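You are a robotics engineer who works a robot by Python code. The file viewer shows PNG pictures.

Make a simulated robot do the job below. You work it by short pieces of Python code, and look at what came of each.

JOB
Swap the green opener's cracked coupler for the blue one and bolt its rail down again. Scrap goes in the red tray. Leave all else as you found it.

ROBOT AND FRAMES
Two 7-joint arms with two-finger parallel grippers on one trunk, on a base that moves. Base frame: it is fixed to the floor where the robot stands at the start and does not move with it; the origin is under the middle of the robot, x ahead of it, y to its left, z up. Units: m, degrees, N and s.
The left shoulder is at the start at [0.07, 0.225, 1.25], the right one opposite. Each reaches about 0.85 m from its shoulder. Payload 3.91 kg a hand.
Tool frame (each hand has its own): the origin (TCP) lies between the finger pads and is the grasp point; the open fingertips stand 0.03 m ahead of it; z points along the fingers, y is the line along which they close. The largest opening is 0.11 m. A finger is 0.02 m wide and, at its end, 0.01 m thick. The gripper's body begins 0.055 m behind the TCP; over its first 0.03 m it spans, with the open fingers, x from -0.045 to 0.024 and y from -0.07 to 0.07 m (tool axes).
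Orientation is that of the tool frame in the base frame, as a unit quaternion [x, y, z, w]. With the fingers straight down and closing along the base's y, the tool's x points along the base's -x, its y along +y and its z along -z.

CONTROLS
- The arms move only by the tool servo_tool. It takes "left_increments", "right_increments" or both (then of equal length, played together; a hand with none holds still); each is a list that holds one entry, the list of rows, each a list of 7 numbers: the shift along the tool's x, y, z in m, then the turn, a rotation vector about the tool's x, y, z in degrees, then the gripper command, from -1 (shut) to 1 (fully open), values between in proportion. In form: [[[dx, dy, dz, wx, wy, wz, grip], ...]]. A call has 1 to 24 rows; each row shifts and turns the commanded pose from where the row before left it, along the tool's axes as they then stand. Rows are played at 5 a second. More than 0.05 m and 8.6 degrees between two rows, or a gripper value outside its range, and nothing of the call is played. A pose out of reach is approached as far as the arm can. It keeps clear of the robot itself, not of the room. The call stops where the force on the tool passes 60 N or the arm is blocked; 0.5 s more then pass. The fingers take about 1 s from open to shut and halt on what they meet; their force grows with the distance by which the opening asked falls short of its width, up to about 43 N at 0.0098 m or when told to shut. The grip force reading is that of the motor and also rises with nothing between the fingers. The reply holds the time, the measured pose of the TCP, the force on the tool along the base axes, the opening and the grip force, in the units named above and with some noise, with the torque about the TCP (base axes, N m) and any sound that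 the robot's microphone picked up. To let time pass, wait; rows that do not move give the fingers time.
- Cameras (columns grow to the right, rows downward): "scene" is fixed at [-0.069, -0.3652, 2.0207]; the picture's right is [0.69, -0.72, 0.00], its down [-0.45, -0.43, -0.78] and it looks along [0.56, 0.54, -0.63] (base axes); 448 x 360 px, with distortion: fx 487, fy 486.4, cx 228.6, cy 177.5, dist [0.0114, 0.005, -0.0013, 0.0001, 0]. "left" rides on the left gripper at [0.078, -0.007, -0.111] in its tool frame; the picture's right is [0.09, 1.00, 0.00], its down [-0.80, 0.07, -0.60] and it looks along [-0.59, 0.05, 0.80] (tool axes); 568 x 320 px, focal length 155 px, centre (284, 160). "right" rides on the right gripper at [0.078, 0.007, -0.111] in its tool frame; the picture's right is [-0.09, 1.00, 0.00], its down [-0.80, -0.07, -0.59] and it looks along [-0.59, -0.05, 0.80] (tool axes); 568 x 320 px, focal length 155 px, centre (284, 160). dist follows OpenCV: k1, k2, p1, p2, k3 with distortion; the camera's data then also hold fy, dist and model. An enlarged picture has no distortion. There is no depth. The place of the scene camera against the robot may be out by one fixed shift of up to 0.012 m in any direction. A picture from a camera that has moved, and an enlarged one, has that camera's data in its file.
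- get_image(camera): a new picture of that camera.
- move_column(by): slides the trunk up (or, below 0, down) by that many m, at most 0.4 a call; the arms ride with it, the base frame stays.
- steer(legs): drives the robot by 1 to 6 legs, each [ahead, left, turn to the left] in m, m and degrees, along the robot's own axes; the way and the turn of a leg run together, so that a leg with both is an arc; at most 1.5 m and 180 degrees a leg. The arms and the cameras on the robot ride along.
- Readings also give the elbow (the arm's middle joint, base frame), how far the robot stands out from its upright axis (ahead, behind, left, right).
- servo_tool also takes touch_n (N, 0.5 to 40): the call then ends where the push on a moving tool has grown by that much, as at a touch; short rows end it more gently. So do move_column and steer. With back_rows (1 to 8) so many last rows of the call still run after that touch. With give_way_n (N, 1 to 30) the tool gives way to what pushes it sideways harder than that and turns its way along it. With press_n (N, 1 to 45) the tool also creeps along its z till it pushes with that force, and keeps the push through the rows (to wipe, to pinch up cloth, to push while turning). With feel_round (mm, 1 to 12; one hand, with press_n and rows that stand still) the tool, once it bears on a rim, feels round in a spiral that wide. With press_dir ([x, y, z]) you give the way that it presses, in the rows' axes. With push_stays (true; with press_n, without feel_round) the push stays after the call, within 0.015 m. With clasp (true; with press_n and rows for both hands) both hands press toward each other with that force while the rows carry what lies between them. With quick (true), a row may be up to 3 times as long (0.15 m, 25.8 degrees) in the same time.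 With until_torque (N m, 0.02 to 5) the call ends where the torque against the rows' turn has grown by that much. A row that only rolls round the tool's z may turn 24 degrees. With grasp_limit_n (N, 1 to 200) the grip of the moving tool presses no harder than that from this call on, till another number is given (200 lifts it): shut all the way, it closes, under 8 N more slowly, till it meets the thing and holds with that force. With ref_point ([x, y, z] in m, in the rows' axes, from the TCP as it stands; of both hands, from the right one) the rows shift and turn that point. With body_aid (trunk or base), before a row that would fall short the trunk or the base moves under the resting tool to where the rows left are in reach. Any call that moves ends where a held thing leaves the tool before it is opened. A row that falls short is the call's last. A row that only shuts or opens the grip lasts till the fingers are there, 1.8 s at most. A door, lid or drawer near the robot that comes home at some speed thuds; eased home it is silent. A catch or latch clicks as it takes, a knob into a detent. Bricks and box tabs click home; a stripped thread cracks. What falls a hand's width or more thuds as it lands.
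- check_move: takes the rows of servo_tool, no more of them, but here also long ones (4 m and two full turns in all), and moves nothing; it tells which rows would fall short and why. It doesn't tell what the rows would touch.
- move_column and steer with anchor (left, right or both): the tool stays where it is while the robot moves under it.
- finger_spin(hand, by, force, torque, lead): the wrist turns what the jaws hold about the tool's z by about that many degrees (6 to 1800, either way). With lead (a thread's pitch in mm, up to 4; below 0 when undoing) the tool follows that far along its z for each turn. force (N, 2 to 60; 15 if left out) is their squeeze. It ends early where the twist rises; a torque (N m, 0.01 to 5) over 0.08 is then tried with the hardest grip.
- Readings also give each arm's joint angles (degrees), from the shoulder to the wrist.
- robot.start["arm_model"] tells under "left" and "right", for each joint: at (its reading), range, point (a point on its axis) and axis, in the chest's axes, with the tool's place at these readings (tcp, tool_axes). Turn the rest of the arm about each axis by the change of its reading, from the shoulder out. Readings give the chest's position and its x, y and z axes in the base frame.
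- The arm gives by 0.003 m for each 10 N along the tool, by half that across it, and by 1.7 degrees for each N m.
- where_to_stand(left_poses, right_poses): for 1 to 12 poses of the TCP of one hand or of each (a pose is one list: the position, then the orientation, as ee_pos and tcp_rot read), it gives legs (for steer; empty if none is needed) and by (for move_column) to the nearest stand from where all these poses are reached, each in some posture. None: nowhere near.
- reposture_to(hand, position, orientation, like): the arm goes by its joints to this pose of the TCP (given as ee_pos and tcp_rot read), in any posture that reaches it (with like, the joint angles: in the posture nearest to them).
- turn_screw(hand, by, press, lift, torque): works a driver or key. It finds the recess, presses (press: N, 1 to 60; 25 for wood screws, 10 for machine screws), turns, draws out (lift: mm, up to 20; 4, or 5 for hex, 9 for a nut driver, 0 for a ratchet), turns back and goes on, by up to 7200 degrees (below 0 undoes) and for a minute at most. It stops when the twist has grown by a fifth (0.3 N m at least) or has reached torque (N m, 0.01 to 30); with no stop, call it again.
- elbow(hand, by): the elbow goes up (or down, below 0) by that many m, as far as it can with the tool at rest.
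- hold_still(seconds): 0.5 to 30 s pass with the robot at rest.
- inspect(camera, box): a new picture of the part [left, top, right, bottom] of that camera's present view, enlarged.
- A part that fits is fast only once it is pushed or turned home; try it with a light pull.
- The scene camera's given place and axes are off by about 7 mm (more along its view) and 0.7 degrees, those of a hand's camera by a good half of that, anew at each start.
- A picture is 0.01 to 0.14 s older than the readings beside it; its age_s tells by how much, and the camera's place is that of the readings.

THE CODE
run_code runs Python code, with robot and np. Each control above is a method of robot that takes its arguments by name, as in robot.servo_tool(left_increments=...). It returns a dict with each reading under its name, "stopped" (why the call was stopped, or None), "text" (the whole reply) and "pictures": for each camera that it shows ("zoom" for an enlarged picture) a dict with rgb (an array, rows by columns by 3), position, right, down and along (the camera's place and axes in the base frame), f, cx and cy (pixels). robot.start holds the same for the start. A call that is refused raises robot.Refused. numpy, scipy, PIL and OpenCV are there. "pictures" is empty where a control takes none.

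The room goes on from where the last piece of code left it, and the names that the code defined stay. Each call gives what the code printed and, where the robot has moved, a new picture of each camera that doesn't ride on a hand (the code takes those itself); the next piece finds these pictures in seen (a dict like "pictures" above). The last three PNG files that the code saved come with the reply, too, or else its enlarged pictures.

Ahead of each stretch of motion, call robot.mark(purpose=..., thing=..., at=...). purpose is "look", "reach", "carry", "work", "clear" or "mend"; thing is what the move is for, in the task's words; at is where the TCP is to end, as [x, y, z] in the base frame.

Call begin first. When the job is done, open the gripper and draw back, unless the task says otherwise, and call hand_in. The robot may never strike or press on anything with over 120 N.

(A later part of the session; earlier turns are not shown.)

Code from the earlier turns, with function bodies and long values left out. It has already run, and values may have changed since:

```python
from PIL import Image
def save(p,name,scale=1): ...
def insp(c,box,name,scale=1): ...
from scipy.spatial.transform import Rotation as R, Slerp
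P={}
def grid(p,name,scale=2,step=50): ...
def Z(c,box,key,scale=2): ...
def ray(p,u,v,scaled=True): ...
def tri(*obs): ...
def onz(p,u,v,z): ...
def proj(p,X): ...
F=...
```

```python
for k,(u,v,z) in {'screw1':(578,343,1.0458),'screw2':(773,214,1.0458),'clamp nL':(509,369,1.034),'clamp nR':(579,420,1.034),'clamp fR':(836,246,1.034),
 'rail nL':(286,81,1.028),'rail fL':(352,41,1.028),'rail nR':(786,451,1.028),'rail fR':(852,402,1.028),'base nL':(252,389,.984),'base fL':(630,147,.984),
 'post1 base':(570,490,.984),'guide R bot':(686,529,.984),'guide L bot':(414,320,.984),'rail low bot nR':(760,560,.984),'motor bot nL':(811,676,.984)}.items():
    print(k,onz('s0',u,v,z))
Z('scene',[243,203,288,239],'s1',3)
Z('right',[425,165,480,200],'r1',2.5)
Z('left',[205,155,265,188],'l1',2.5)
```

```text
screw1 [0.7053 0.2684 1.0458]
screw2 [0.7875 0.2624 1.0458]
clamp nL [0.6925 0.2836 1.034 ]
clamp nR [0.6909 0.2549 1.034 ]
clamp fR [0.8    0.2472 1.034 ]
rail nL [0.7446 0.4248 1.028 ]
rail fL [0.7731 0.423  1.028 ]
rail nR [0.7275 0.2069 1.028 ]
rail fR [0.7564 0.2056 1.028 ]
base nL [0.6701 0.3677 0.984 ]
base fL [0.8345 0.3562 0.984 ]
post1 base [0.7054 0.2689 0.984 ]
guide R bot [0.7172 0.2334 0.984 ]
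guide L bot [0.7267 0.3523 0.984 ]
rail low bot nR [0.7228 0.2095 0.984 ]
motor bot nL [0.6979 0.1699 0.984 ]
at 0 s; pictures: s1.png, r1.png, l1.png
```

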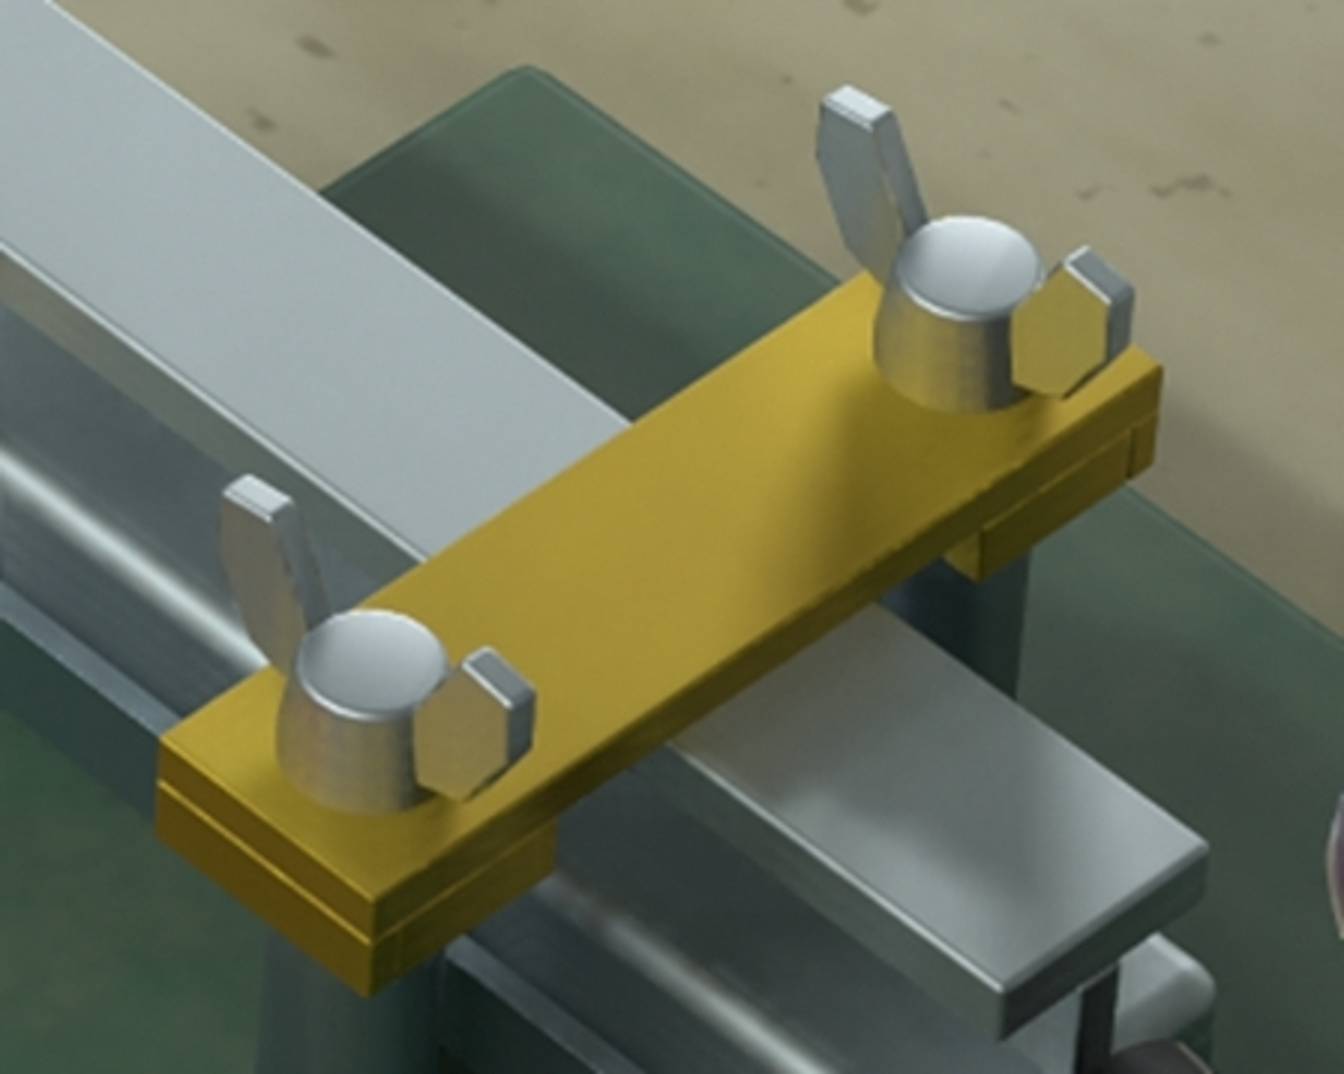

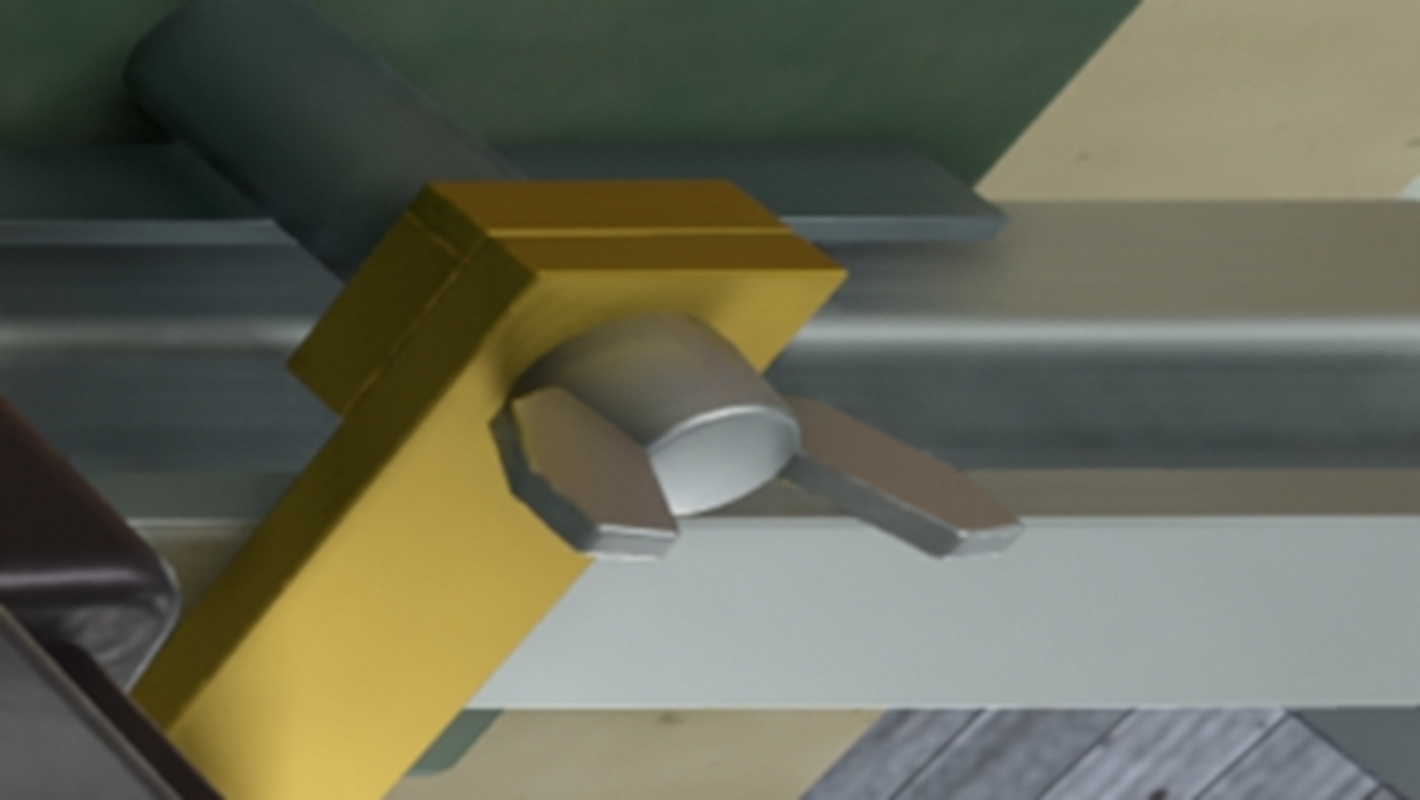

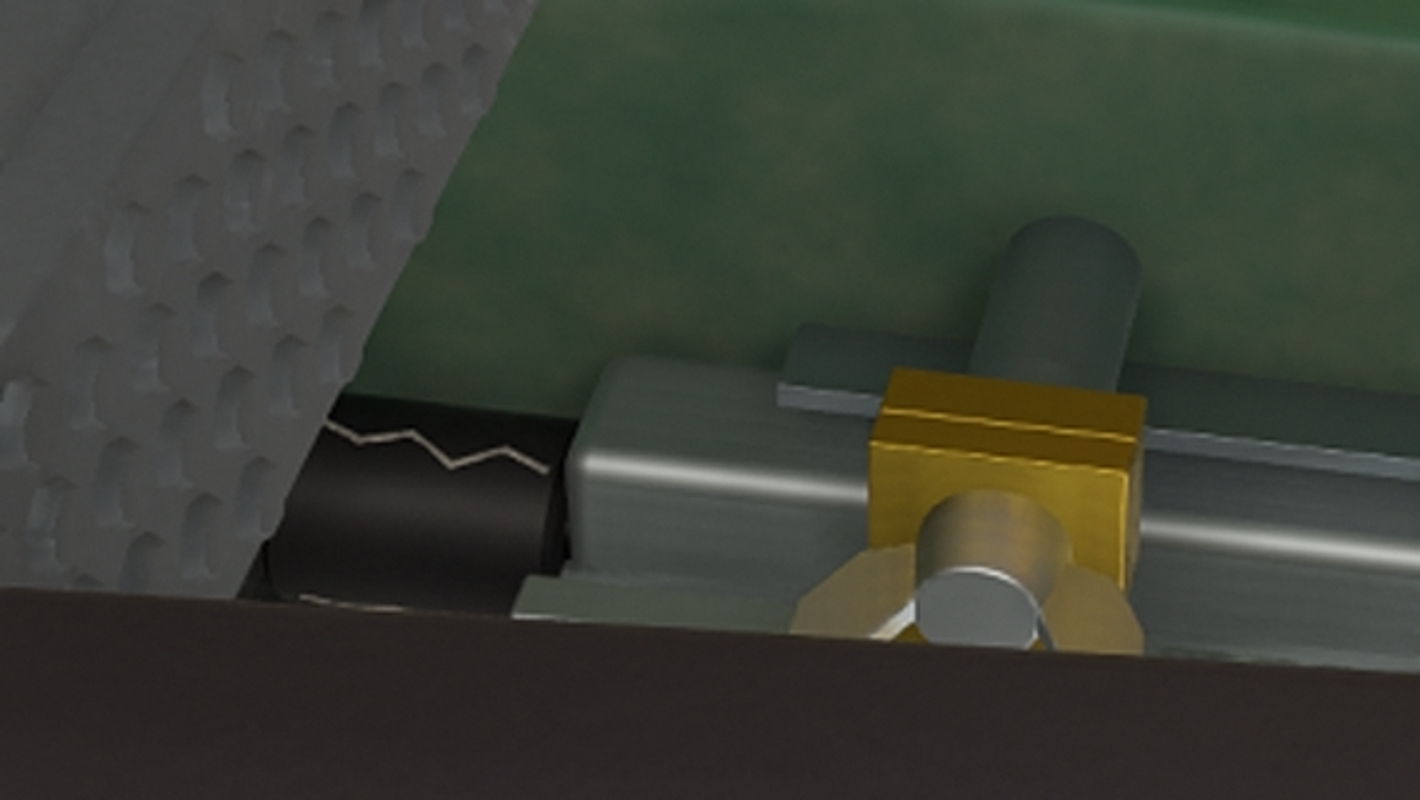

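```python
print('wing1 L',tri(('s1',257,497),('r1',982,540)))
print('wing1 R',tri(('s1',497,677),('r1',632,543)))
print('hub1 top',tri(('s1',372,664),('r1',722,461),('l1',978,612)))
print('hub1 top',tri(('s1',372,664),('r1',722,461)))
for k,(u,v,z) in {'w1L':(257,497,1.0555),'w1R':(497,677,1.0555),'w2L':(856,107,1.0555),'w2R':(1098,276,1.0555),'h1':(372,664,1.0458),'h2':(968,266,1.0458),'hubl':(297,664,1.0458),'hubr':(448,664,1.0458),'hubbl':(277,745,1.034)}.items():
    print(k,onz('s1',u,v,z))
for c in ['scene','left','right']:
    p=dict(robot.get_image(camera=c)['pictures'][c]);p['scale']=2.5;P[c+'F']=p
zt=0.937
print('table corners L cam',[onz('leftF',*q,zt) for q in [(333,141),(868,232),(386,303),(3,252)]])
print('table corners R cam',[onz('rightF',*q,zt) for q in [(827,137),(801,324),(425,331),(1418,128)]])
print('table corners S',[onz('sceneF',*q,zt) for q in [(363,624),(728,405),(769,820)]])
print('tray',[onz('sceneF',*q,zt+0.03) for q in [(398,612),(465,574),(530,628),(462,671)]])
print('tray',[onz('leftF',*q,zt+0.03) for q in [(705,234),(830,252),(800,350),(690,337)]])
print('poster bottom',[onz('sceneF',*q,zt) for q in [(1014,768),(722,588)]],onz('leftF',337,446,zt))
print('poster topR',tri(('leftF',217,694),('sceneF',1150,535)))
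Z('left',[10,108,70,144],'lb',2);Z('right',[170,130,240,175],'rb',2)
print('blue top',tri(('lb',401,378),('rb',490,392)))
print('bin',tri(('leftF',413,33),('rightF',656,48)), tri(('leftF',535,168),('rightF',742,188)))
```

```text
wing1 L (array([0.7129, 0.2893, 1.0487]), [0.0004, 0.0004])
wing1 R (array([0.7107, 0.2565, 1.0483]), [0.0006, 0.0006])
hub1 top (array([0.703 , 0.2645, 1.0461]), [0.0029, 0.0017, 0.0019])
hub1 top (array([0.7109, 0.2724, 1.039 ]), [0.0003, 0.0003])
w1L [0.707  0.2847 1.0555]
w1R [0.7043 0.252  1.0555]
w2L [0.7895 0.2788 1.0555]
w2R [0.7869 0.246  1.0555]
h1 [0.7051 0.268  1.0458]
h2 [0.7878 0.2624 1.0458]
hubl [0.7002 0.2732 1.0458]
hubr [0.7101 0.2628 1.0458]
hubbl [0.6998 0.275  1.034 ]
table corners L cam [array([0.4567, 0.0135, 0.937 ]), array([0.4885, 0.4995, 0.937 ]), array([ 6.058e-01, -9.000e-04,  9.370e-01]), array([ 0.5835, -0.3641,  0.937 ])]
table corners R cam [array([4.469e-01, 9.000e-04, 9.370e-01]), array([ 0.5984, -0.0108,  0.937 ]), array([ 0.5734, -0.3827,  0.937 ]), array([0.4797, 0.4345, 0.937 ])]
table corners S [array([0.4847, 0.5093, 0.937 ]), array([1.1343, 0.4629, 0.937 ]), array([ 0.601, -0.006,  0.937])]
tray [array([0.5099, 0.4702, 0.967 ]), array([0.6073, 0.4599, 0.967 ]), array([0.5995, 0.3396, 0.967 ]), array([0.5011, 0.3487, 0.967 ])]
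tray [array([0.4973, 0.3403, 0.967 ]), array([0.5029, 0.4579, 0.967 ]), array([0.6076, 0.4534, 0.967 ]), array([0.6024, 0.3326, 0.967 ])]
poster bottom [array([ 0.8335, -0.1568,  0.937 ]), array([0.8298, 0.2349, 0.937 ])] [ 0.8335 -0.1572  0.937 ]
poster topR (array([ 0.9774, -0.1671,  1.187 ]), [0.0006, 0.0006])
blue top (array([ 0.6492, -0.3327,  0.9503]), [0.0031, 0.0031])
bin (array([ 0.3397, -0.1633,  0.4627]), [0.0057, 0.0057]) (array([ 0.5454, -0.0304,  0.3734]), [0.0094, 0.0094])
at 0 s; pictures: lb.png, rb.png
```

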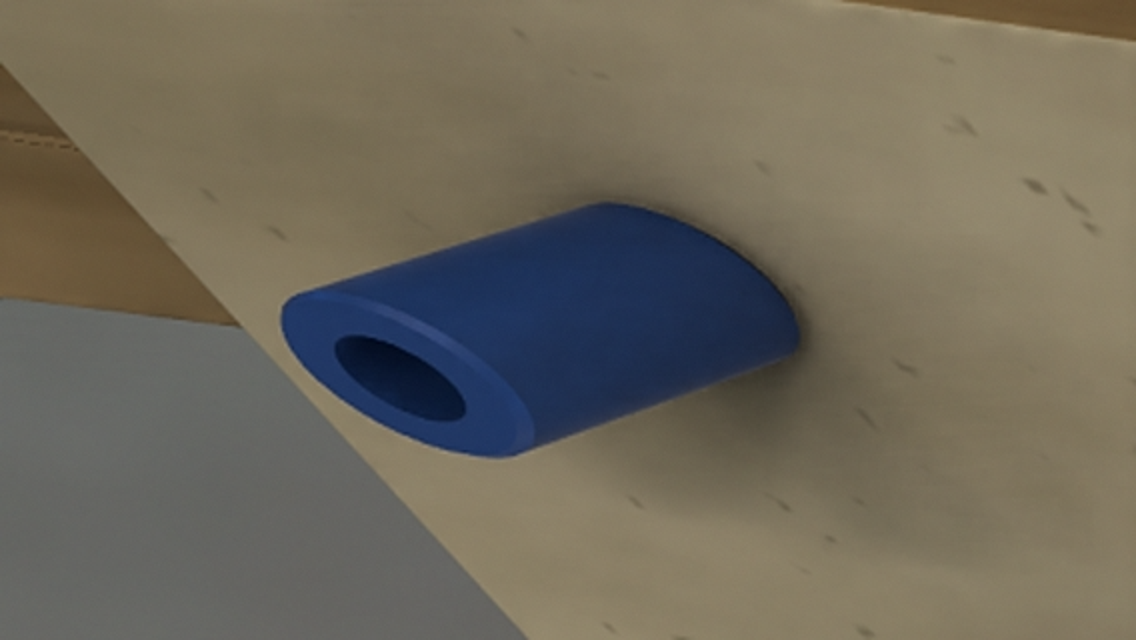

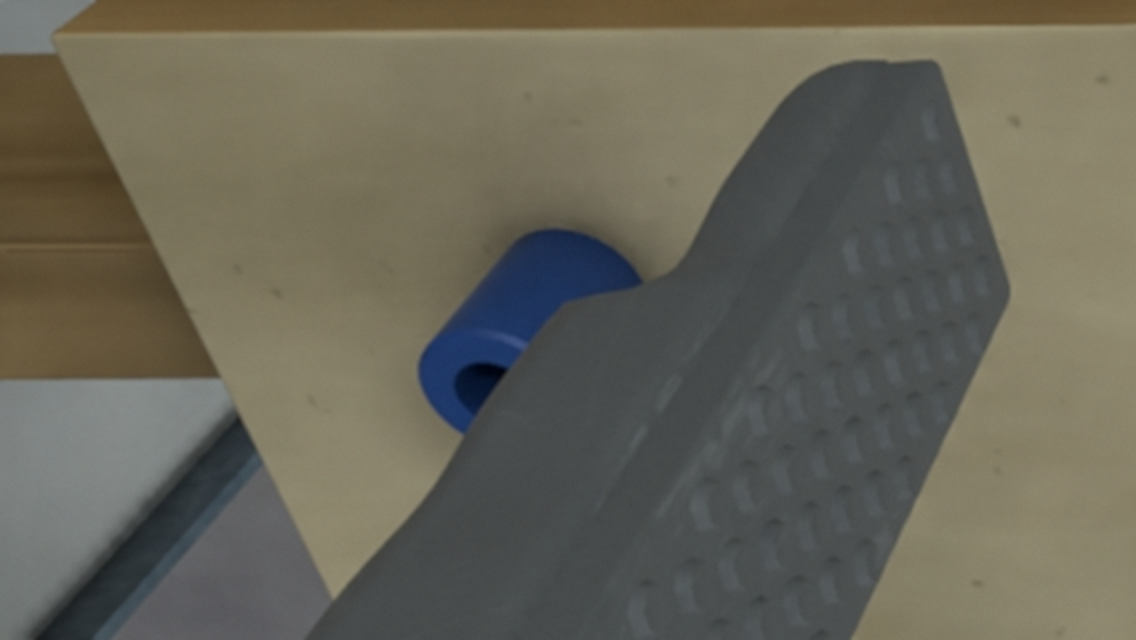

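```python
print(onz('rb',490,392,0.969),onz('rb',575,292,0.937))
Z('left',[110,0,290,100],'lbin',2.5);Z('right',[190,0,370,100],'rbin',2.5);Z('scene',[100,220,330,360],'sbin',3)
yaw=-3.9
def Rdown(yawdeg):  # fingers down; yaw 0: tool x = -base x, tool y= +base y
    return R.from_euler('z',yawdeg,degrees=True)*R.from_quat([0,1,0,0])
def pose(p,r): return [float(x) for x in p]+[float(x) for x in r.as_quat()]
L=[pose([0.703,0.264,1.07],Rdown(yaw)),pose([0.786,0.258,1.07],Rdown(yaw)),pose([0.786,0.258,1.15],Rdown(yaw)),pose([0.6,0.27,1.0],Rdown(yaw)),pose([0.755,0.38,1.03],Rdown(yaw+90)),pose([0.74,0.19,1.017],Rdown(yaw+90)),pose([0.55,0.4,1.0],Rdown(yaw+90))]
print(robot.where_to_stand(left_poses=L)['text'])
print(robot.where_to_stand(left_poses=L,right_poses=[pose([0.74,0.19,1.017],Rdown(yaw-90)),pose([0.635,-0.315,0.97],Rdown(0))])['text'])
```

```text
[ 0.6333 -0.3177  0.969 ] [ 0.6331 -0.3155  0.937 ]
legs: [[0.075, 0.075, 0.0], [0.0, 0.0, -30.0]]
by: 0.0
legs: None
by: None
at 0 s; pictures: scene, lbin.png, rbin.png, sbin.png
```

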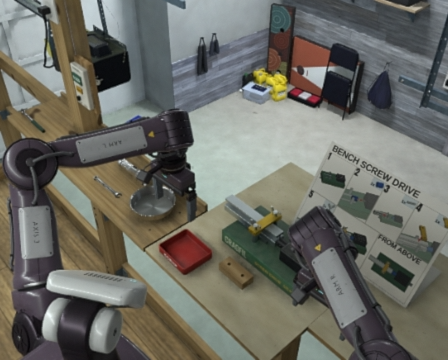

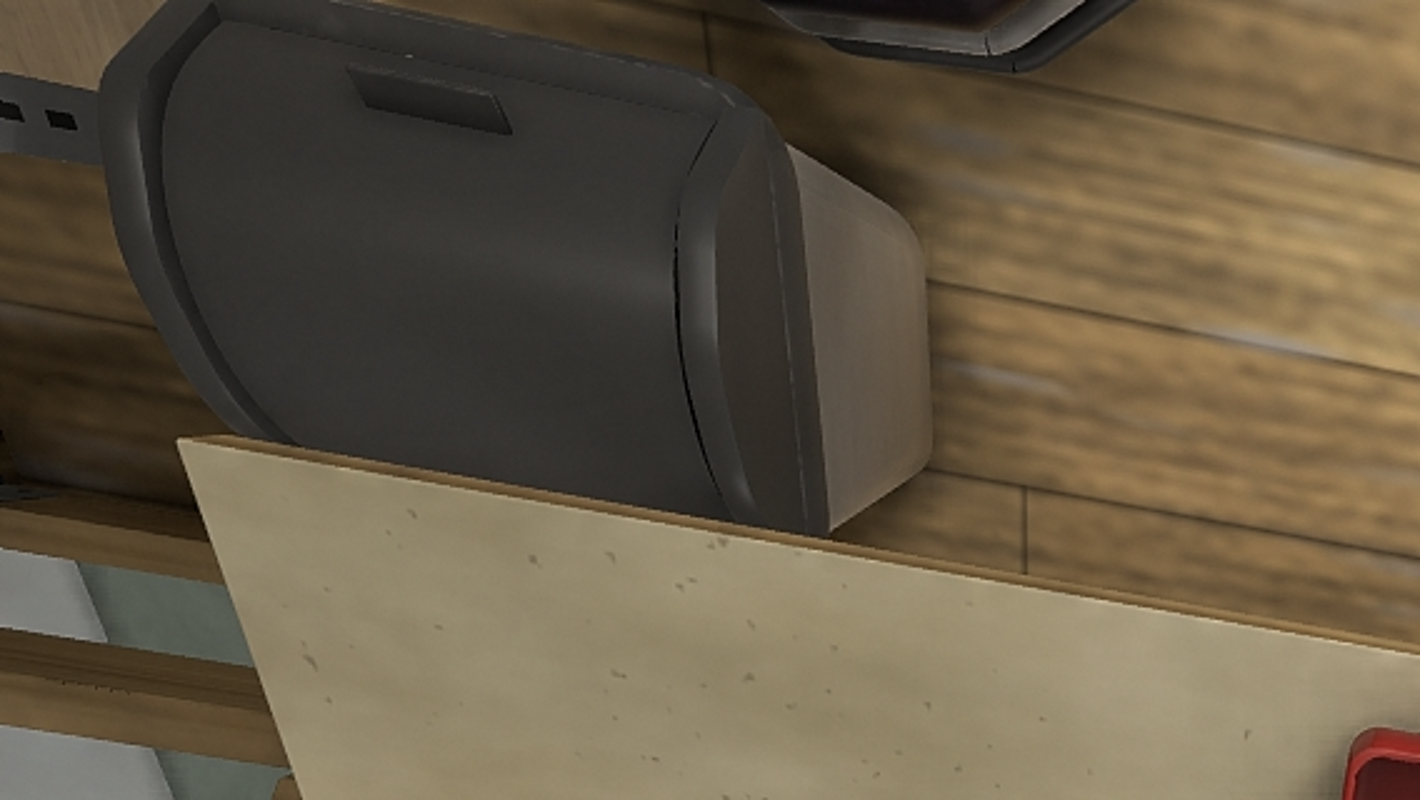

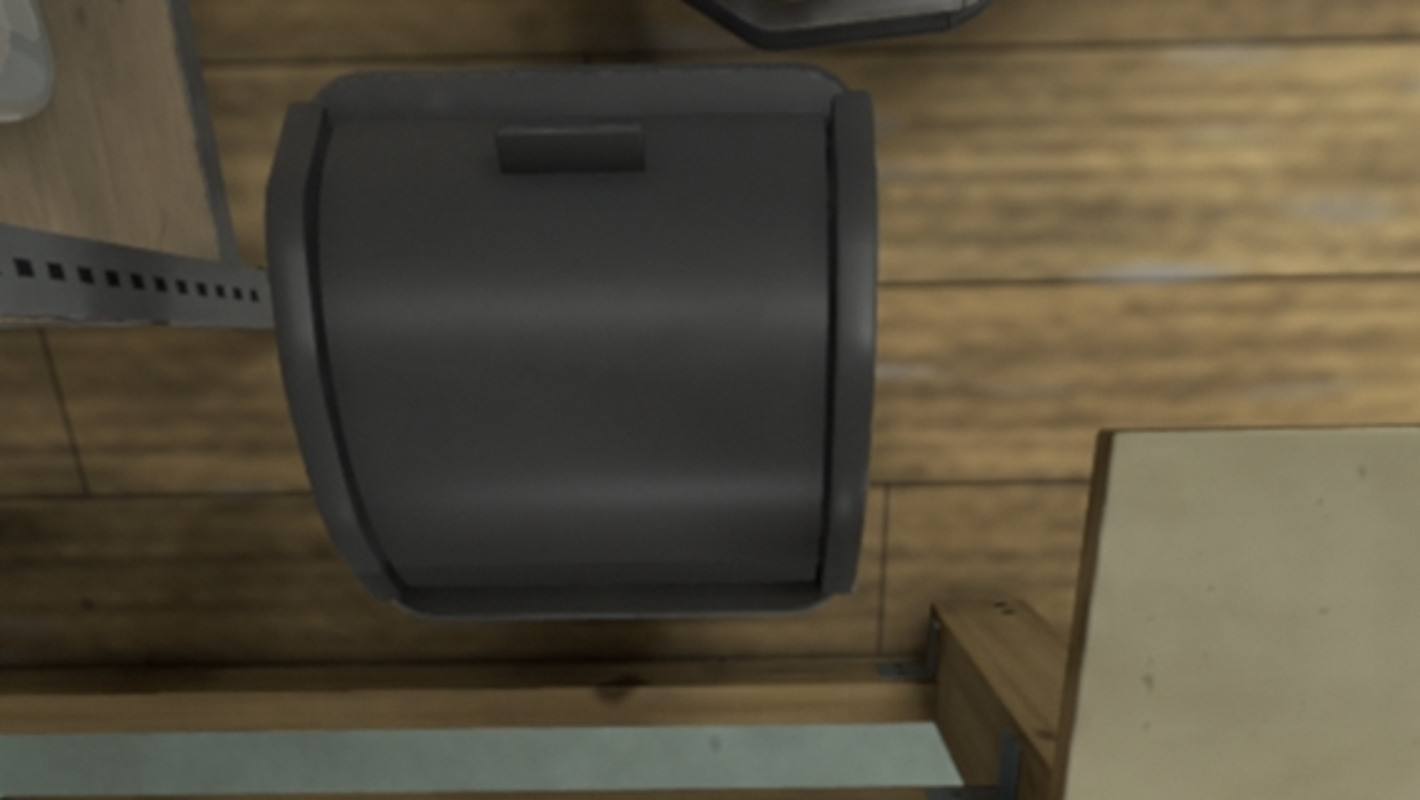

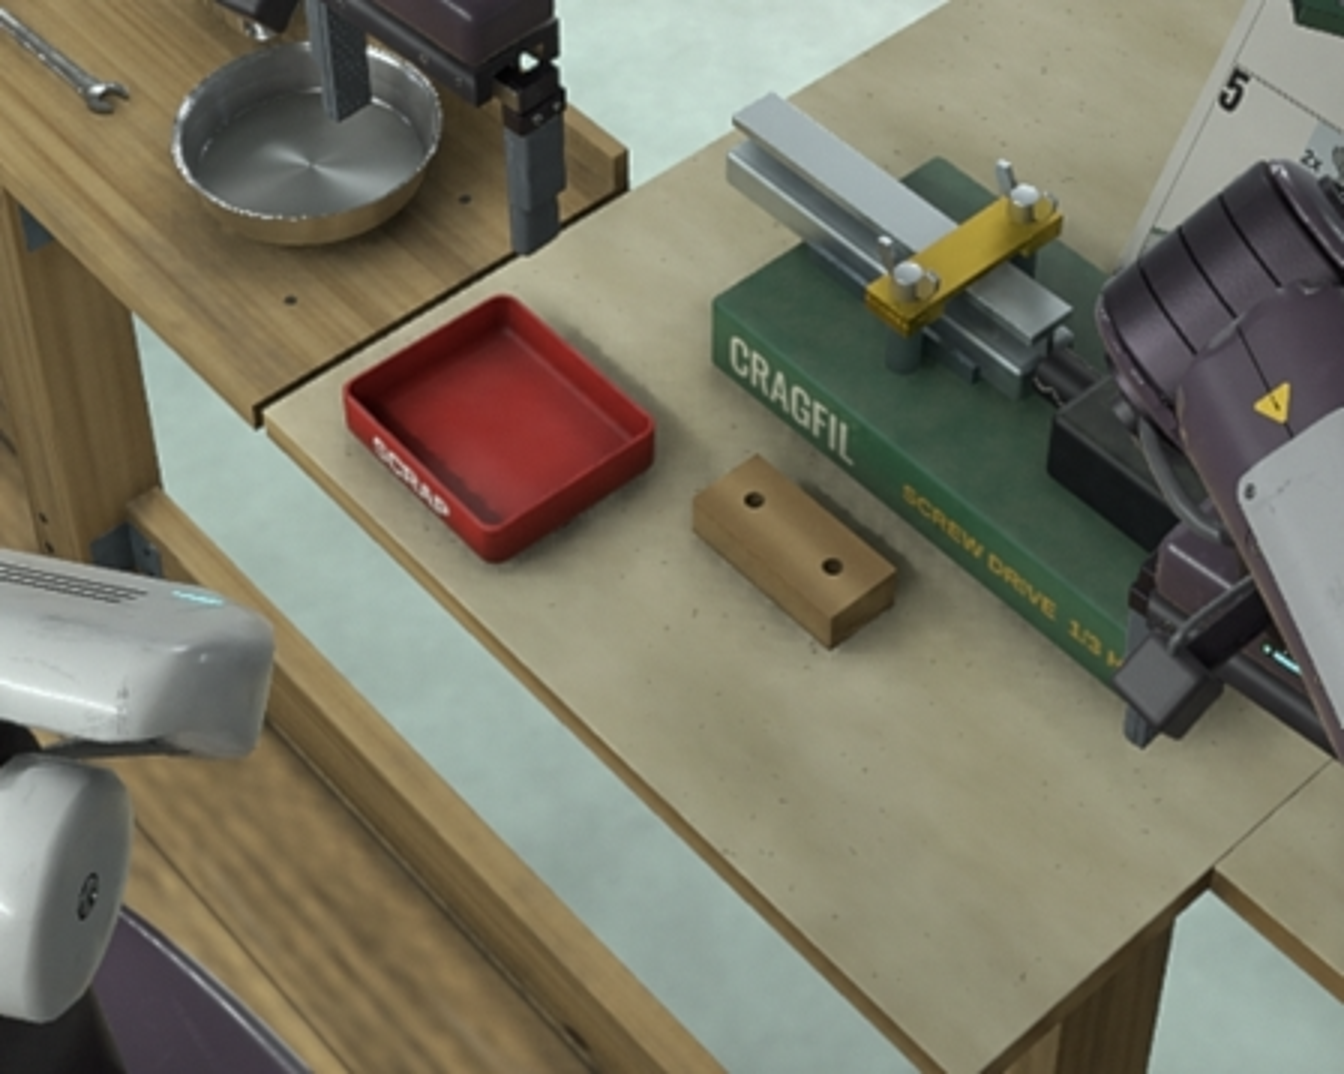

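```python
print('base corner',tri(('lbin',1015,70),('rbin',948,31)),tri(('lbin',840,52),('rbin',765,49)))
print('bin near-left',tri(('lbin',770,115),('rbin',868,92)),'far-left',tri(('lbin',830,532),('rbin',852,592)))
print('leg foot',onz('rbin',932,604,0),onz('rbin',1020,600,0))
from scipy.optimize import least_squares
AM=robot.start['arm_model']
def rodr(a,t):
    K=np.array([[0,-a[2],a[1]],[a[2],0,-a[0]],[-a[1],a[0],0]]);return np.eye(3)+np.sin(t)*K+(1-np.cos(t))*K@K
AMn={h:dict(at=np.array(AM[h]['at']),pt=np.array(AM[h]['point']),ax=np.array(AM[h]['axis'])/np.linalg.norm(AM[h]['axis'],axis=1)[:,None],tcp=np.array(AM[h]['tcp']),R=R.from_matrix(np.array(AM[h]['tool_axes']).T).as_matrix(),rng=np.array(AM[h]['range'])) for h in AM}
def fk(h,q):
    m=AMn[h];Rm=np.eye(3);t=np.zeros(3);pts=[];axs=[]
    for i in range(7):
        pts.append(Rm@m['pt'][i]+t);axs.append(Rm@m['ax'][i])
        Ri=rodr(m['ax'][i],np.radians(q[i]-m['at'][i]));ti=m['pt'][i]-Ri@m['pt'][i]
        t=Rm@ti+t;Rm=Rm@Ri
    return Rm@m['tcp']+t,Rm@m['R'],np.array(pts),np.array(axs)
def ik(h,p,Rt,q0,chest,iters=150,margin=2):
    cp,cR=chest;p=cR.T@(np.array(p)-cp);Rt=cR.T@Rt.as_matrix();q=np.array(q0,float);m=AMn[h]
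    lo=m['rng'][:,0]+margin;hi=m['rng'][:,1]-margin;q=np.clip(q,lo,hi)
    for it in range(iters):
        x,Rx,pts,axs=fk(h,q)
        e=np.r_[p-x,0.2*R.from_matrix(Rt@Rx.T).as_rotvec()]
        if np.linalg.norm(e)<2e-4:break
        J=np.vstack([np.cross(axs,x-pts).T,0.2*axs.T]);act=np.ones(7,bool)
        for _ in range(3):
            Ja=J*act;dq=Ja.T@np.linalg.solve(Ja@Ja.T+1e-4*np.eye(6),e)
            bad=((q<=lo)&(dq<0))|((q>=hi)&(dq>0))
            if not bad.any():break
            act&=~bad
        dq=np.degrees(dq);dq*=min(1,10/max(1e-9,np.abs(dq).max()));q=np.clip(q+dq,lo,hi)
    return q,float(np.linalg.norm(e)),cR@pts[3]+cp
def chest_at(x,y,hd,z=1.249):
    Rz=R.from_euler('z',hd,degrees=True).as_matrix();return np.array([x,y,z])+Rz@[0.005,0.001,0],Rz
qL=robot.start['left_joint angles'];qR=robot.start['right_joint angles']
def track(h,poses,q0,chest,n=8,show=True):
    q=np.array(q0,float);cp,cR=chest;x,Rx,_,_=fk(h,q);p0=cR@x+cp;r0=R.from_matrix(cR@Rx)
    for name,p,r in poses:
        sl=Slerp([0,1],R.concatenate([r0,r]));em=0
        for s in np.linspace(0,1,n+1)[1:]:
            q,e,el=ik(h,p0+(np.array(p)-p0)*s,sl(s),q,chest);em=max(em,e)
        if show:print(f'{name:10s}',np.round(q).astype(int),'err %.4f max %.4f'%(e,em),np.round(el,2))
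        p0=np.array(p);r0=r
    return q
for st in [(0.17,0.24,-4),(0.15,0.2,-15)]:
    ch=chest_at(*st);print(st)
    track('left',[('s1',[0.703,0.264,1.07],Rdown(yaw)),('h1',[0.6,0.27,1.0],Rdown(yaw)),('s2',[0.786,0.258,1.07],Rdown(yaw)),('s2up',[0.786,0.258,1.13],Rdown(yaw)),('h2',[0.6,0.215,1.0],Rdown(yaw)),('clampT',[0.55,0.1,0.97],Rdown(yaw)),('rail',[0.75,0.32,1.03],Rdown(yaw+90)),('railT',[0.52,0.2,0.98],Rdown(yaw+90)),('cpl',[0.74,0.19,1.017],Rdown(yaw+90)),('tray',[0.55,0.4,1.0],Rdown(yaw+90))],qL,ch)
```

```text
base corner (array([0.2633, 0.0678, 0.132 ]), [0.0033, 0.0033]) (array([ 0.263 , -0.0555,  0.1321]), [0.0052, 0.0052])
bin near-left (array([ 0.324 , -0.0097,  0.4069]), [0.0055, 0.0055]) far-left (array([ 0.5456, -0.0242,  0.3734]), [0.009, 0.009])
leg foot [0.624  0.0746 0.    ] [0.6279 0.1565 0.    ]
(0.17, 0.24, -4)
s1         [-64 145  78 102 -82  19 157] err 0.0832 max 0.0832 [0.5  0.6  1.36]
h1         [-64 145  63 117 -61  13 170] err 0.0438 max 0.0595 [0.5  0.6  1.35]
s2         [-64 145  66  94 -59  17 153] err 0.0971 max 0.0971 [0.5  0.6  1.36]
s2up       [-64 145  75  91 -68  19 151] err 0.0960 max 0.0966 [0.5  0.6  1.36]
h2         [-64 145  64 118 -54  13 170] err 0.0784 max 0.0892 [0.5  0.6  1.36]
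clampT     [-64 145  59 126 -36   6 170] err 0.1603 max 0.1603 [0.5  0.6  1.35]
rail       [-64 145  60  70 -82  42 170] err 0.2058 max 0.2058 [0.5  0.6  1.35]
railT      [-64 145  59  93 -82  55 170] err 0.3140 max 0.3140 [0.5  0.6  1.35]
cpl        [-64 145  69  84 -78  31 170] err 0.2861 max 0.3071 [0.5  0.6  1.35]
tray       [-64 145  35  78 -82  65 170] err 0.2125 max 0.2719 [0.5  0.61 1.35]
(0.15, 0.2, -15)
s1         [-58 145  58  93 -76  26 155] err 0.0002 max 0.0002 [0.53 0.49 1.38]
h1         [-64 135  61 118 -73  12 170] err 0.0038 max 0.0038 [0.53 0.54 1.34]
s2         [-64 145  62  79 -75  22 144] err 0.0286 max 0.0286 [0.54 0.49 1.35]
s2up       [-61 145  67  77 -82  24 141] err 0.0327 max 0.0327 [0.54 0.49 1.37]
h2         [-64 145  61 111 -69  17 170] err 0.0207 max 0.0239 [0.54 0.49 1.35]
clampT     [-64 145  57 118 -48  12 170] err 0.0959 max 0.0959 [0.54 0.49 1.35]
rail       [-64 145  38  55 -82  59 170] err 0.1795 max 0.1868 [0.54 0.5  1.35]
railT      [-64 145  43  84 -82  64 170] err 0.2790 max 0.2790 [0.54 0.49 1.35]
cpl        [-64 145  55  66 -82  48 170] err 0.2247 max 0.2693 [0.54 0.49 1.35]
tray       [ -18    1   12  142    8 -113   84] err 0.0572 max 0.2141 [0.21 0.39 0.96]
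at 0 s; pictures: none, as the robot has not moved
```

```python
rng=np.random.default_rng(0)
def marg(h,q):
    r=AMn[h]['rng'];return np.minimum(q-r[:,0],r[:,1]-q)
def sols(h,p,r,ch,n=40):
    out=[];m=AMn[h]['rng']
    for i in range(n):
        q,e,el=ik(h,p,r,rng.uniform(m[:,0],m[:,1]),ch,iters=80)
        if e<5e-4: out.append((marg(h,q)[:6].min(),q,el))
    out.sort(key=lambda a:-a[0]);return out
for z in [1.249,1.42]:
    ch=chest_at(0.17,0.28,-4,z)
    for nm,p,r in [('s2',[0.786,0.258,1.07],Rdown(yaw)),('h2',[0.6,0.215,1.0],Rdown(yaw))]:
        print(z,nm)
        for m_,q,el in sols('left',p,r,ch,40)[:12]: print('   %.0f'%m_,np.round(q).astype(int),np.round(el,2))
```

```text
1.249 s2
   12 [ 113  -10 -134   44  -72   49  144] [0.52 0.41 1.35]
   10 [ 115  -10 -137   48  -66   52  149] [0.52 0.41 1.36]
1.249 h2
   15 [ 129   -5 -132   99  -39   32 -166] [0.49 0.44 1.43]
   8 [ 136  -11 -139  101  -26   35 -158] [0.46 0.42 1.45]
   8 [ 136  -11 -139  101  -26   35 -158] [0.46 0.42 1.45]
1.42 s2
   11 [ 56 -12  -6  34 -66 -92  79] [0.5  0.42 1.27]
   9 [ 47 -14  -6  48 -40 -98  54] [0.47 0.41 1.24]
   9 [ 43 -14 -14  55  -5 -99  25] [0.46 0.41 1.22]
   9 [ 43 -14 -13  55  -8 -99  27] [0.46 0.41 1.22]
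   9 [ 43 -14 -17  55   8 -99  14] [0.46 0.41 1.22]
   9 [ 43 -14 -17  55   8 -99  14] [0.46 0.41 1.22]
   9 [ 43 -14 -17  54  10 -99  12] [0.46 0.41 1.22]
   9 [ 43 -14 -17  54  11 -99  11] [0.46 0.4  1.22]
   8 [ 43 -15 -19  54  18 -99   6] [0.46 0.4  1.22]
   8 [ 43 -15 -19  53  21 -99   4] [0.46 0.4  1.22]
   5 [  83  -16 -110   13  -79   16  122] [0.53 0.38 1.38]
   5 [  82  -17 -110   11  -79   16  121] [0.52 0.37 1.38]
1.42 h2
   18 [  84    2 -113   80  -66   -2  169] [0.55 0.47 1.38]
   14 [  80    3 -108   79  -70   -6  166] [0.55 0.48 1.37]
   13 [  12   -7  -37   88    6 -102   32] [0.33 0.44 1.13]
   13 [  12   -7  -39   88   13 -102   26] [0.33 0.45 1.13]
   13 [  12   -7  -39   88   14 -102   26] [0.33 0.45 1.13]
   13 [  13   -7  -39   88   15 -102   25] [0.33 0.45 1.13]
   13 [  13   -6  -40   88   17 -102   24] [0.33 0.45 1.14]
   13 [  13   -6  -40   88   17 -102   24] [0.33 0.45 1.14]
   9 [  75    5 -101   77  -75  -12  162] [0.54 0.48 1.34]
   9 [  75    5 -101   77  -75  -12  162] [0.54 0.48 1.34]
   6 [ 104  -12 -141   86  -36   17 -170] [0.54 0.4  1.48]
   6 [ 104  -12 -141   86  -36   17 -170] [0.54 0.4  1.48]
at 0 s; pictures: none, as the robot has not moved
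```

```python
import time
def ikm(h,p,Rt,q0,chest,iters=120):
    # IK with a null-space push away from joint limits
    cp,cR=chest;pp=cR.T@(np.array(p)-cp);Rm=cR.T@Rt.as_matrix();m=AMn[h]
    lo=m['rng'][:,0].copy();hi=m['rng'][:,1].copy();lo[6]=-400;hi[6]=400;q=np.clip(np.array(q0,float),lo+.5,hi-.5)
    for it in range(iters):
        x,Rx,pts,axs=fk(h,q);E=Rm@Rx.T
        w=0.5*np.array([E[2,1]-E[1,2],E[0,2]-E[2,0],E[1,0]-E[0,1]])
        if np.trace(E)<1.5: w=R.from_matrix(E).as_rotvec()
        e=np.r_[pp-x,0.2*w]
        J=np.vstack([np.cross(axs,x-pts).T,0.2*axs.T]);act=np.ones(7,bool)
        g=(np.exp(-(q-lo)/10)-np.exp(-(hi-q)/10))*(0.3 if it<iters-10 else 0)
        for _ in range(3):
            Ja=J*act;Ji=Ja.T@np.linalg.inv(Ja@Ja.T+1e-5*np.eye(6));dq=Ji@e+(g*act-Ji@(Ja@g))
            bad=((q<=lo+.5)&(dq<0))|((q>=hi-.5)&(dq>0))
            if not bad.any():break
            act&=~bad
        dq=np.degrees(dq);dq*=min(1,8/max(1e-9,np.abs(dq).max()));q=np.clip(q+dq,lo+.5,hi-.5)
    return q,float(np.linalg.norm(e)),cR@pts[3]+cp
def Rfrom(z,x):
    z=np.array(z,float);z/=np.linalg.norm(z);x=np.array(x,float);x-=z*(x@z);x/=np.linalg.norm(x);return R.from_matrix(np.c_[x,np.cross(z,x),z])
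def Rside(az,tilt): 
    a=np.radians(az);t=np.radians(tilt);return Rfrom([np.cos(a)*np.cos(t),np.sin(a)*np.cos(t),-np.sin(t)],[0,0,1])
LP=[('s1',[0.703,0.264,1.07],Rdown(yaw)),('s2',[0.786,0.258,1.07],Rdown(yaw)),('h2',[0.6,0.215,1.0],Rdown(yaw)),('clampT',[0.55,0.13,0.97],Rdown(yaw)),('rail',[0.755,0.36,1.03],Rdown(yaw-90)),('railT',[0.52,0.2,0.98],Rdown(yaw-90)),('cpl',[0.74,0.19,1.017],Rdown(yaw-90)),('tray',[0.55,0.4,1.0],Rdown(yaw-90))]
RP=[('cpl',[0.74,0.19,1.017],Rdown(yaw-90)),('cpl2',[0.74,0.225,1.1],Rdown(yaw-90))]
def ev(h,PP,q0,ch):
    s='';q=q0
    for nm,p,r in PP:
        q1,e,el=ikm(h,p,r,q,ch,60)
        if e<1e-3:q=q1
        s+=' %s:%s'%(nm,'%.0f'%marg(h,q1)[:6].min() if e<1e-3 else 'X')
    return s
t=time.time()
for z in [1.25,1.42]:
  for st in [(0.2,0.27,-4),(0.24,0.29,-4),(0.24,0.29,-12),(0.2,0.27,-20),(0.15,0.24,-30)]:
    ch=chest_at(*st,z);print(z,st)
    print('   Lflip',ev('left',LP,qL,ch));print('   Ldown',ev('left',LP,[43,-5,-14,55,-5,-99,25],ch))
    print('   Rup',ev('right',RP,qR,ch),' Rdown',ev('right',RP,[43,-5,-14,55,-5,-99,25],ch))
print(time.time()-t)
```

```text
1.25 (0.2, 0.27, -4)
   Lflip  s1:X s2:X h2:X clampT:X rail:X railT:X cpl:X tray:6
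   Ldown  s1:X s2:X h2:X clampT:X rail:X railT:X cpl:X tray:X
   Rup  cpl:21 cpl2:19  Rdown  cpl:X cpl2:X
1.25 (0.24, 0.29, -4)
   Lflip  s1:X s2:X h2:X clampT:X rail:X railT:X cpl:X tray:3
   Ldown  s1:X s2:X h2:X clampT:X rail:X railT:X cpl:X tray:X
   Rup  cpl:22 cpl2:22  Rdown  cpl:X cpl2:X
1.25 (0.24, 0.29, -12)
   Lflip  s1:X s2:X h2:X clampT:X rail:0 railT:X cpl:X tray:X
   Ldown  s1:X s2:X h2:X clampT:X rail:X railT:X cpl:X tray:X
   Rup  cpl:22 cpl2:19  Rdown  cpl:X cpl2:X
1.25 (0.2, 0.27, -20)
   Lflip  s1:1 s2:X h2:X clampT:X rail:9 railT:X cpl:X tray:X
   Ldown  s1:X s2:X h2:X clampT:X rail:X railT:X cpl:X tray:X
   Rup  cpl:3 cpl2:X  Rdown  cpl:X cpl2:X
1.25 (0.15, 0.24, -30)
   Lflip  s1:12 s2:5 h2:9 clampT:X rail:18 railT:4 cpl:2 tray:0
   Ldown  s1:X s2:X h2:X clampT:X rail:X railT:X cpl:X tray:X
   Rup  cpl:X cpl2:X  Rdown  cpl:X cpl2:X
1.42 (0.2, 0.27, -4)
   Lflip  s1:X s2:X h2:X clampT:X rail:X railT:X cpl:X tray:X
   Ldown  s1:4 s2:11 h2:11 clampT:13 rail:11 railT:14 cpl:7 tray:12
   Rup  cpl:22 cpl2:21  Rdown  cpl:14 cpl2:3
1.42 (0.24, 0.29, -4)
   Lflip  s1:X s2:X h2:X clampT:X rail:X railT:X cpl:X tray:X
   Ldown  s1:2 s2:8 h2:11 clampT:13 rail:9 railT:14 cpl:7 tray:14
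   Rup  cpl:23 cpl2:23  Rdown  cpl:10 cpl2:X
1.42 (0.24, 0.29, -12)
   Lflip  s1:X s2:X h2:X clampT:X rail:X railT:X cpl:X tray:X
   Ldown  s1:1 s2:5 h2:10 clampT:16 rail:7 railT:14 cpl:13 tray:14
   Rup  cpl:22 cpl2:19  Rdown  cpl:13 cpl2:2
1.42 (0.2, 0.27, -20)
   Lflip  s1:X s2:X h2:X clampT:X rail:X railT:X cpl:X tray:1
   Ldown  s1:0 s2:5 h2:10 clampT:15 rail:7 railT:14 cpl:12 tray:14
   Rup  cpl:X cpl2:X  Rdown  cpl:1 cpl2:X
1.42 (0.15, 0.24, -30)
   Lflip  s1:6 s2:0 h2:X clampT:X rail:5 railT:X cpl:X tray:16
   Ldown  s1:0 s2:5 h2:11 clampT:15 rail:8 railT:15 cpl:11 tray:14
   Rup  cpl:X cpl2:X  Rdown  cpl:X cpl2:X
2.0215017795562744
at 0 s; pictures: none, as the robot has not moved
```

```python
ex=np.array([np.cos(np.radians(yaw)),np.sin(np.radians(yaw)),0]);ey=np.array([-ex[1],ex[0],0]);ez=np.array([0,0,1.])
def Rlean(t): # camera on +y side, fingers pointing down and toward -y by t
    t=np.radians(t);return Rfrom(-ez*np.cos(t)-ey*np.sin(t),ey)
RP=[('s1',[0.703,0.264,1.07],Rdown(yaw)),('h1',[0.6,0.27,1.0],Rdown(yaw)),('s2',[0.786,0.258,1.07],Rdown(yaw)),('s2u',[0.786,0.258,1.13],Rdown(yaw)),('h2',[0.6,0.215,1.0],Rdown(yaw)),('clampT',[0.55,0.1,0.97],Rdown(yaw)),('cpl',[0.74,0.2,1.017],Rlean(20)),('tray',[0.55,0.38,0.99],Rlean(0)),('blue',[0.615,-0.31,0.965],Rside(-20,20))]
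LP=[('rail',[0.757,0.395,1.04],Rlean(0)),('rail2',[0.762,0.47,1.04],Rlean(0)),('railt',[0.757,0.395,1.04],Rlean(20))]
def ev2(h,PP,q0,ch):
    q=q0
    for nm,p,r in PP:
        q1,e,el=ikm(h,p,r,q,ch,80)
        if e<1e-3:q=q1
        print('     %7s'%nm,'%3.0f'%marg(h,q1)[:6].min() if e<1e-3 else '  X',np.round(q1).astype(int),np.round(el,2))
for z,st in [(1.25,(0.24,0.29,-4)),(1.25,(0.22,0.29,-10)),(1.15,(0.24,0.29,-4)),(1.2,(0.22,0.29,0))]:
    ch=chest_at(*st,z);print(z,st)
    ev2('right',RP,qR,ch);ev2('left',LP,qL,ch)
print('upright foot',onz('rightF',555,95,0),'frame',onz('rightF',445,365,0.9),onz('rightF',60,380,0.9))
```

```text
1.25 (0.24, 0.29, -4)
          s1  25 [ 128    5 -122   95  -59   36  178] [0.54 0.03 1.43]
          h1  27 [ 122    8 -118  115  -57   20  195] [0.55 0.02 1.4 ]
          s2  20 [ 121   -3 -127   71  -63   42  163] [0.56 0.07 1.4 ]
         s2u  18 [ 129   -5 -129   70  -64   51  162] [0.53 0.08 1.43]
          h2  23 [ 122   18 -120  121  -58   17  189] [ 0.54 -0.03  1.4 ]
      clampT   8 [ 118   45 -125  136  -67    4  176] [ 0.48 -0.15  1.35]
         cpl  13 [ 121   -8 -134   80  -71   36  256] [0.56 0.1  1.39]
        tray  12 [ 117  -11 -109  105  -59   20  297] [0.56 0.12 1.38]
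        blue  34 [-29  19  50 110 -35 -14 217] [ 0.16 -0.04  1.  ]
        rail   X [-66 146  66  98 -75  19  63] [0.57 0.64 1.35]
       rail2   2 [-54 145  48  98 -67  26  58] [0.55 0.65 1.39]
       railt   5 [-55 142  47 101 -46  32  67] [0.54 0.67 1.38]
1.25 (0.22, 0.29, -10)
          s1  18 [ 125   -5 -121   82  -60   39  172] [0.5  0.05 1.41]
          h1  24 [ 120    1 -117  106  -57   23  188] [0.51 0.02 1.39]
          s2   6 [ 118  -17 -131   54  -64   50  156] [0.52 0.11 1.37]
         s2u   4 [ 126  -19 -136   53  -61   61  157] [0.5  0.12 1.4 ]
          h2  27 [ 121   10 -119  112  -57   20  183] [ 0.5  -0.02  1.4 ]
      clampT  16 [ 117   35 -124  128  -63    8  172] [ 0.45 -0.14  1.36]
         cpl   4 [ 116  -19 -134   64  -75   39  246] [0.52 0.12 1.36]
        tray   7 [ 115  -16 -108   97  -62   21  288] [0.52 0.11 1.37]
        blue  37 [  63   98 -109  107   26  -16  267] [ 0.17 -0.23  1.26]
        rail   0 [-57 146  53  97 -69  25  65] [0.57 0.61 1.38]
       rail2   7 [-49 140  40  99 -65  27  58] [0.55 0.65 1.4 ]
       railt  11 [-50 136  41 102 -46  33  66] [0.54 0.66 1.38]
1.15 (0.24, 0.29, -4)
          s1  23 [ 141    4 -123   91  -61   51  175] [0.49 0.05 1.38]
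          h1  27 [ 137   11 -114  116  -57   36  195] [0.5  0.01 1.36]
          s2  15 [ 134   -7 -132   67  -65   58  160] [0.52 0.1  1.35]
         s2u   8 [ 141  -12 -139   61  -63   71  157] [0.49 0.12 1.37]
          h2  22 [ 139   21 -117  122  -59   35  189] [ 0.48 -0.04  1.36]
      clampT   4 [ 140   46 -123  140  -68   26  178] [ 0.43 -0.15  1.31]
         cpl  11 [ 136  -11 -136   80  -72   50  250] [0.51 0.11 1.35]
        tray  16 [ 135   -7 -105  107  -55   37  300] [0.51 0.1  1.36]
        blue  24 [  68  123 -100  120   11  -12  270] [ 0.14 -0.19  1.2 ]
        rail   X [-56 146  71  95 -84  27  60] [0.56 0.64 1.29]
       rail2   1 [-45 146  53  94 -79  35  52] [0.53 0.65 1.32]
       railt   5 [-47 142  54  98 -58  42  65] [0.52 0.67 1.31]
1.2 (0.22, 0.29, 0)
          s1  23 [ 134    8 -124   93  -61   43  176] [0.51 0.04 1.4 ]
          h1  27 [ 130   14 -118  116  -57   28  194] [0.52 0.01 1.38]
          s2  16 [ 127   -1 -131   69  -66   49  160] [0.54 0.08 1.37]
         s2u  12 [ 134   -5 -135   64  -67   60  157] [0.51 0.1  1.4 ]
          h2  22 [ 131   24 -121  122  -60   25  188] [ 0.51 -0.04  1.38]
      clampT   6 [ 131   50 -126  138  -69   14  176] [ 0.45 -0.16  1.32]
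         cpl  10 [ 127   -5 -137   80  -73   42  252] [0.53 0.11 1.37]
        tray  18 [ 127   -5 -110  107  -56   29  298] [0.53 0.11 1.38]
        blue  30 [ 42 117 -96 114  33 -15 276] [ 0.21 -0.21  1.29]
        rail   X [-66 146  77  94 -84  19  57] [0.53 0.66 1.31]
       rail2   X [-64 146  70  87 -84  22  47] [0.53 0.66 1.31]
       railt   0 [-64 146  68  88 -65  34  56] [0.53 0.66 1.31]
upright foot [ 0.3496 -0.487   0.    ] frame [ 0.6328 -0.4138  0.9   ] [ 0.6127 -0.8858  0.9   ]
at 0 s; pictures: none, as the robot has not moved
```

```python
print('chest front',onz('sceneF',370,898,1.28),'post',onz('sceneF',215,335,0.94),'leg',onz('sceneF',245,520,0.9))
robot.mark(purpose='reach',thing='near wing screw of the rail clamp',at=[0.737,0.165,1.176])
r=robot.steer(legs=[[0.075,0.215,0],[0.1623,0.0807,-4]])
print(r['text'])
S=r
def shot(c,key,scale=2.5):
    p=dict(robot.get_image(camera=c)['pictures'][c]);p['scale']=scale;p['cam']=c;P[key]=p;grid(p,key+'.png',scale);return p
shot('left','lA');shot('right','rA')
print(r['pictures'].keys(), {k:v for k,v in r['pictures'].get('scene',{}).items() if k!='rgb'})
```

```text
chest front [0.1578 0.036  1.28  ] post [0.7131 1.1679 0.94  ] leg [0.5133 0.8063 0.9   ]
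time: 3.8
left_ee_pos: [0.7494, 0.6009, 1.2279]
left_tcp_rot: [0.034, 0.999, -0.001, -0.001]
left_ft_force: [0.6, 0.3, -0.5]
left_moment: [-0.02, -0.03, -0.03]
left_opening: 0.1101
left_grip_force: 0.1
left_joint angles: [-22.9, 145.6, 28.1, 88.3, -83.1, 49.6, 117.2]
left_elbow: [0.4548, 0.665, 1.4771]
right_ee_pos: [0.7372, 0.1662, 1.1767]
right_tcp_rot: [0.034, 0.999, -0.001, -0.002]
right_ft_force: [-0.6, 0.6, -0.1]
right_moment: [0.0, -0.03, -0.04]
right_opening: 0.11
right_grip_force: 0.1
right_joint angles: [131.8, 18.5, -114.5, 87.0, -83.8, 39.5, 152.0]
right_elbow: [0.5104, -0.0314, 1.4365]
trunk travel left (down, up): [-0.745, 0.195]
robot x, y, heading: [0.2418, 0.2912, -3.5]
stands out: [0.556, 0.265, 0.467, 0.377]
chest position: [0.246, 0.2909, 1.2494]
chest axes: [[0.9977, -0.0679, -0.0049], [0.0679, 0.9977, -0.0011], [0.0049, 0.0008, 1.0]]
dict_keys([]) {}
at 4 s; pictures: scene, lA.png, rA.png
```

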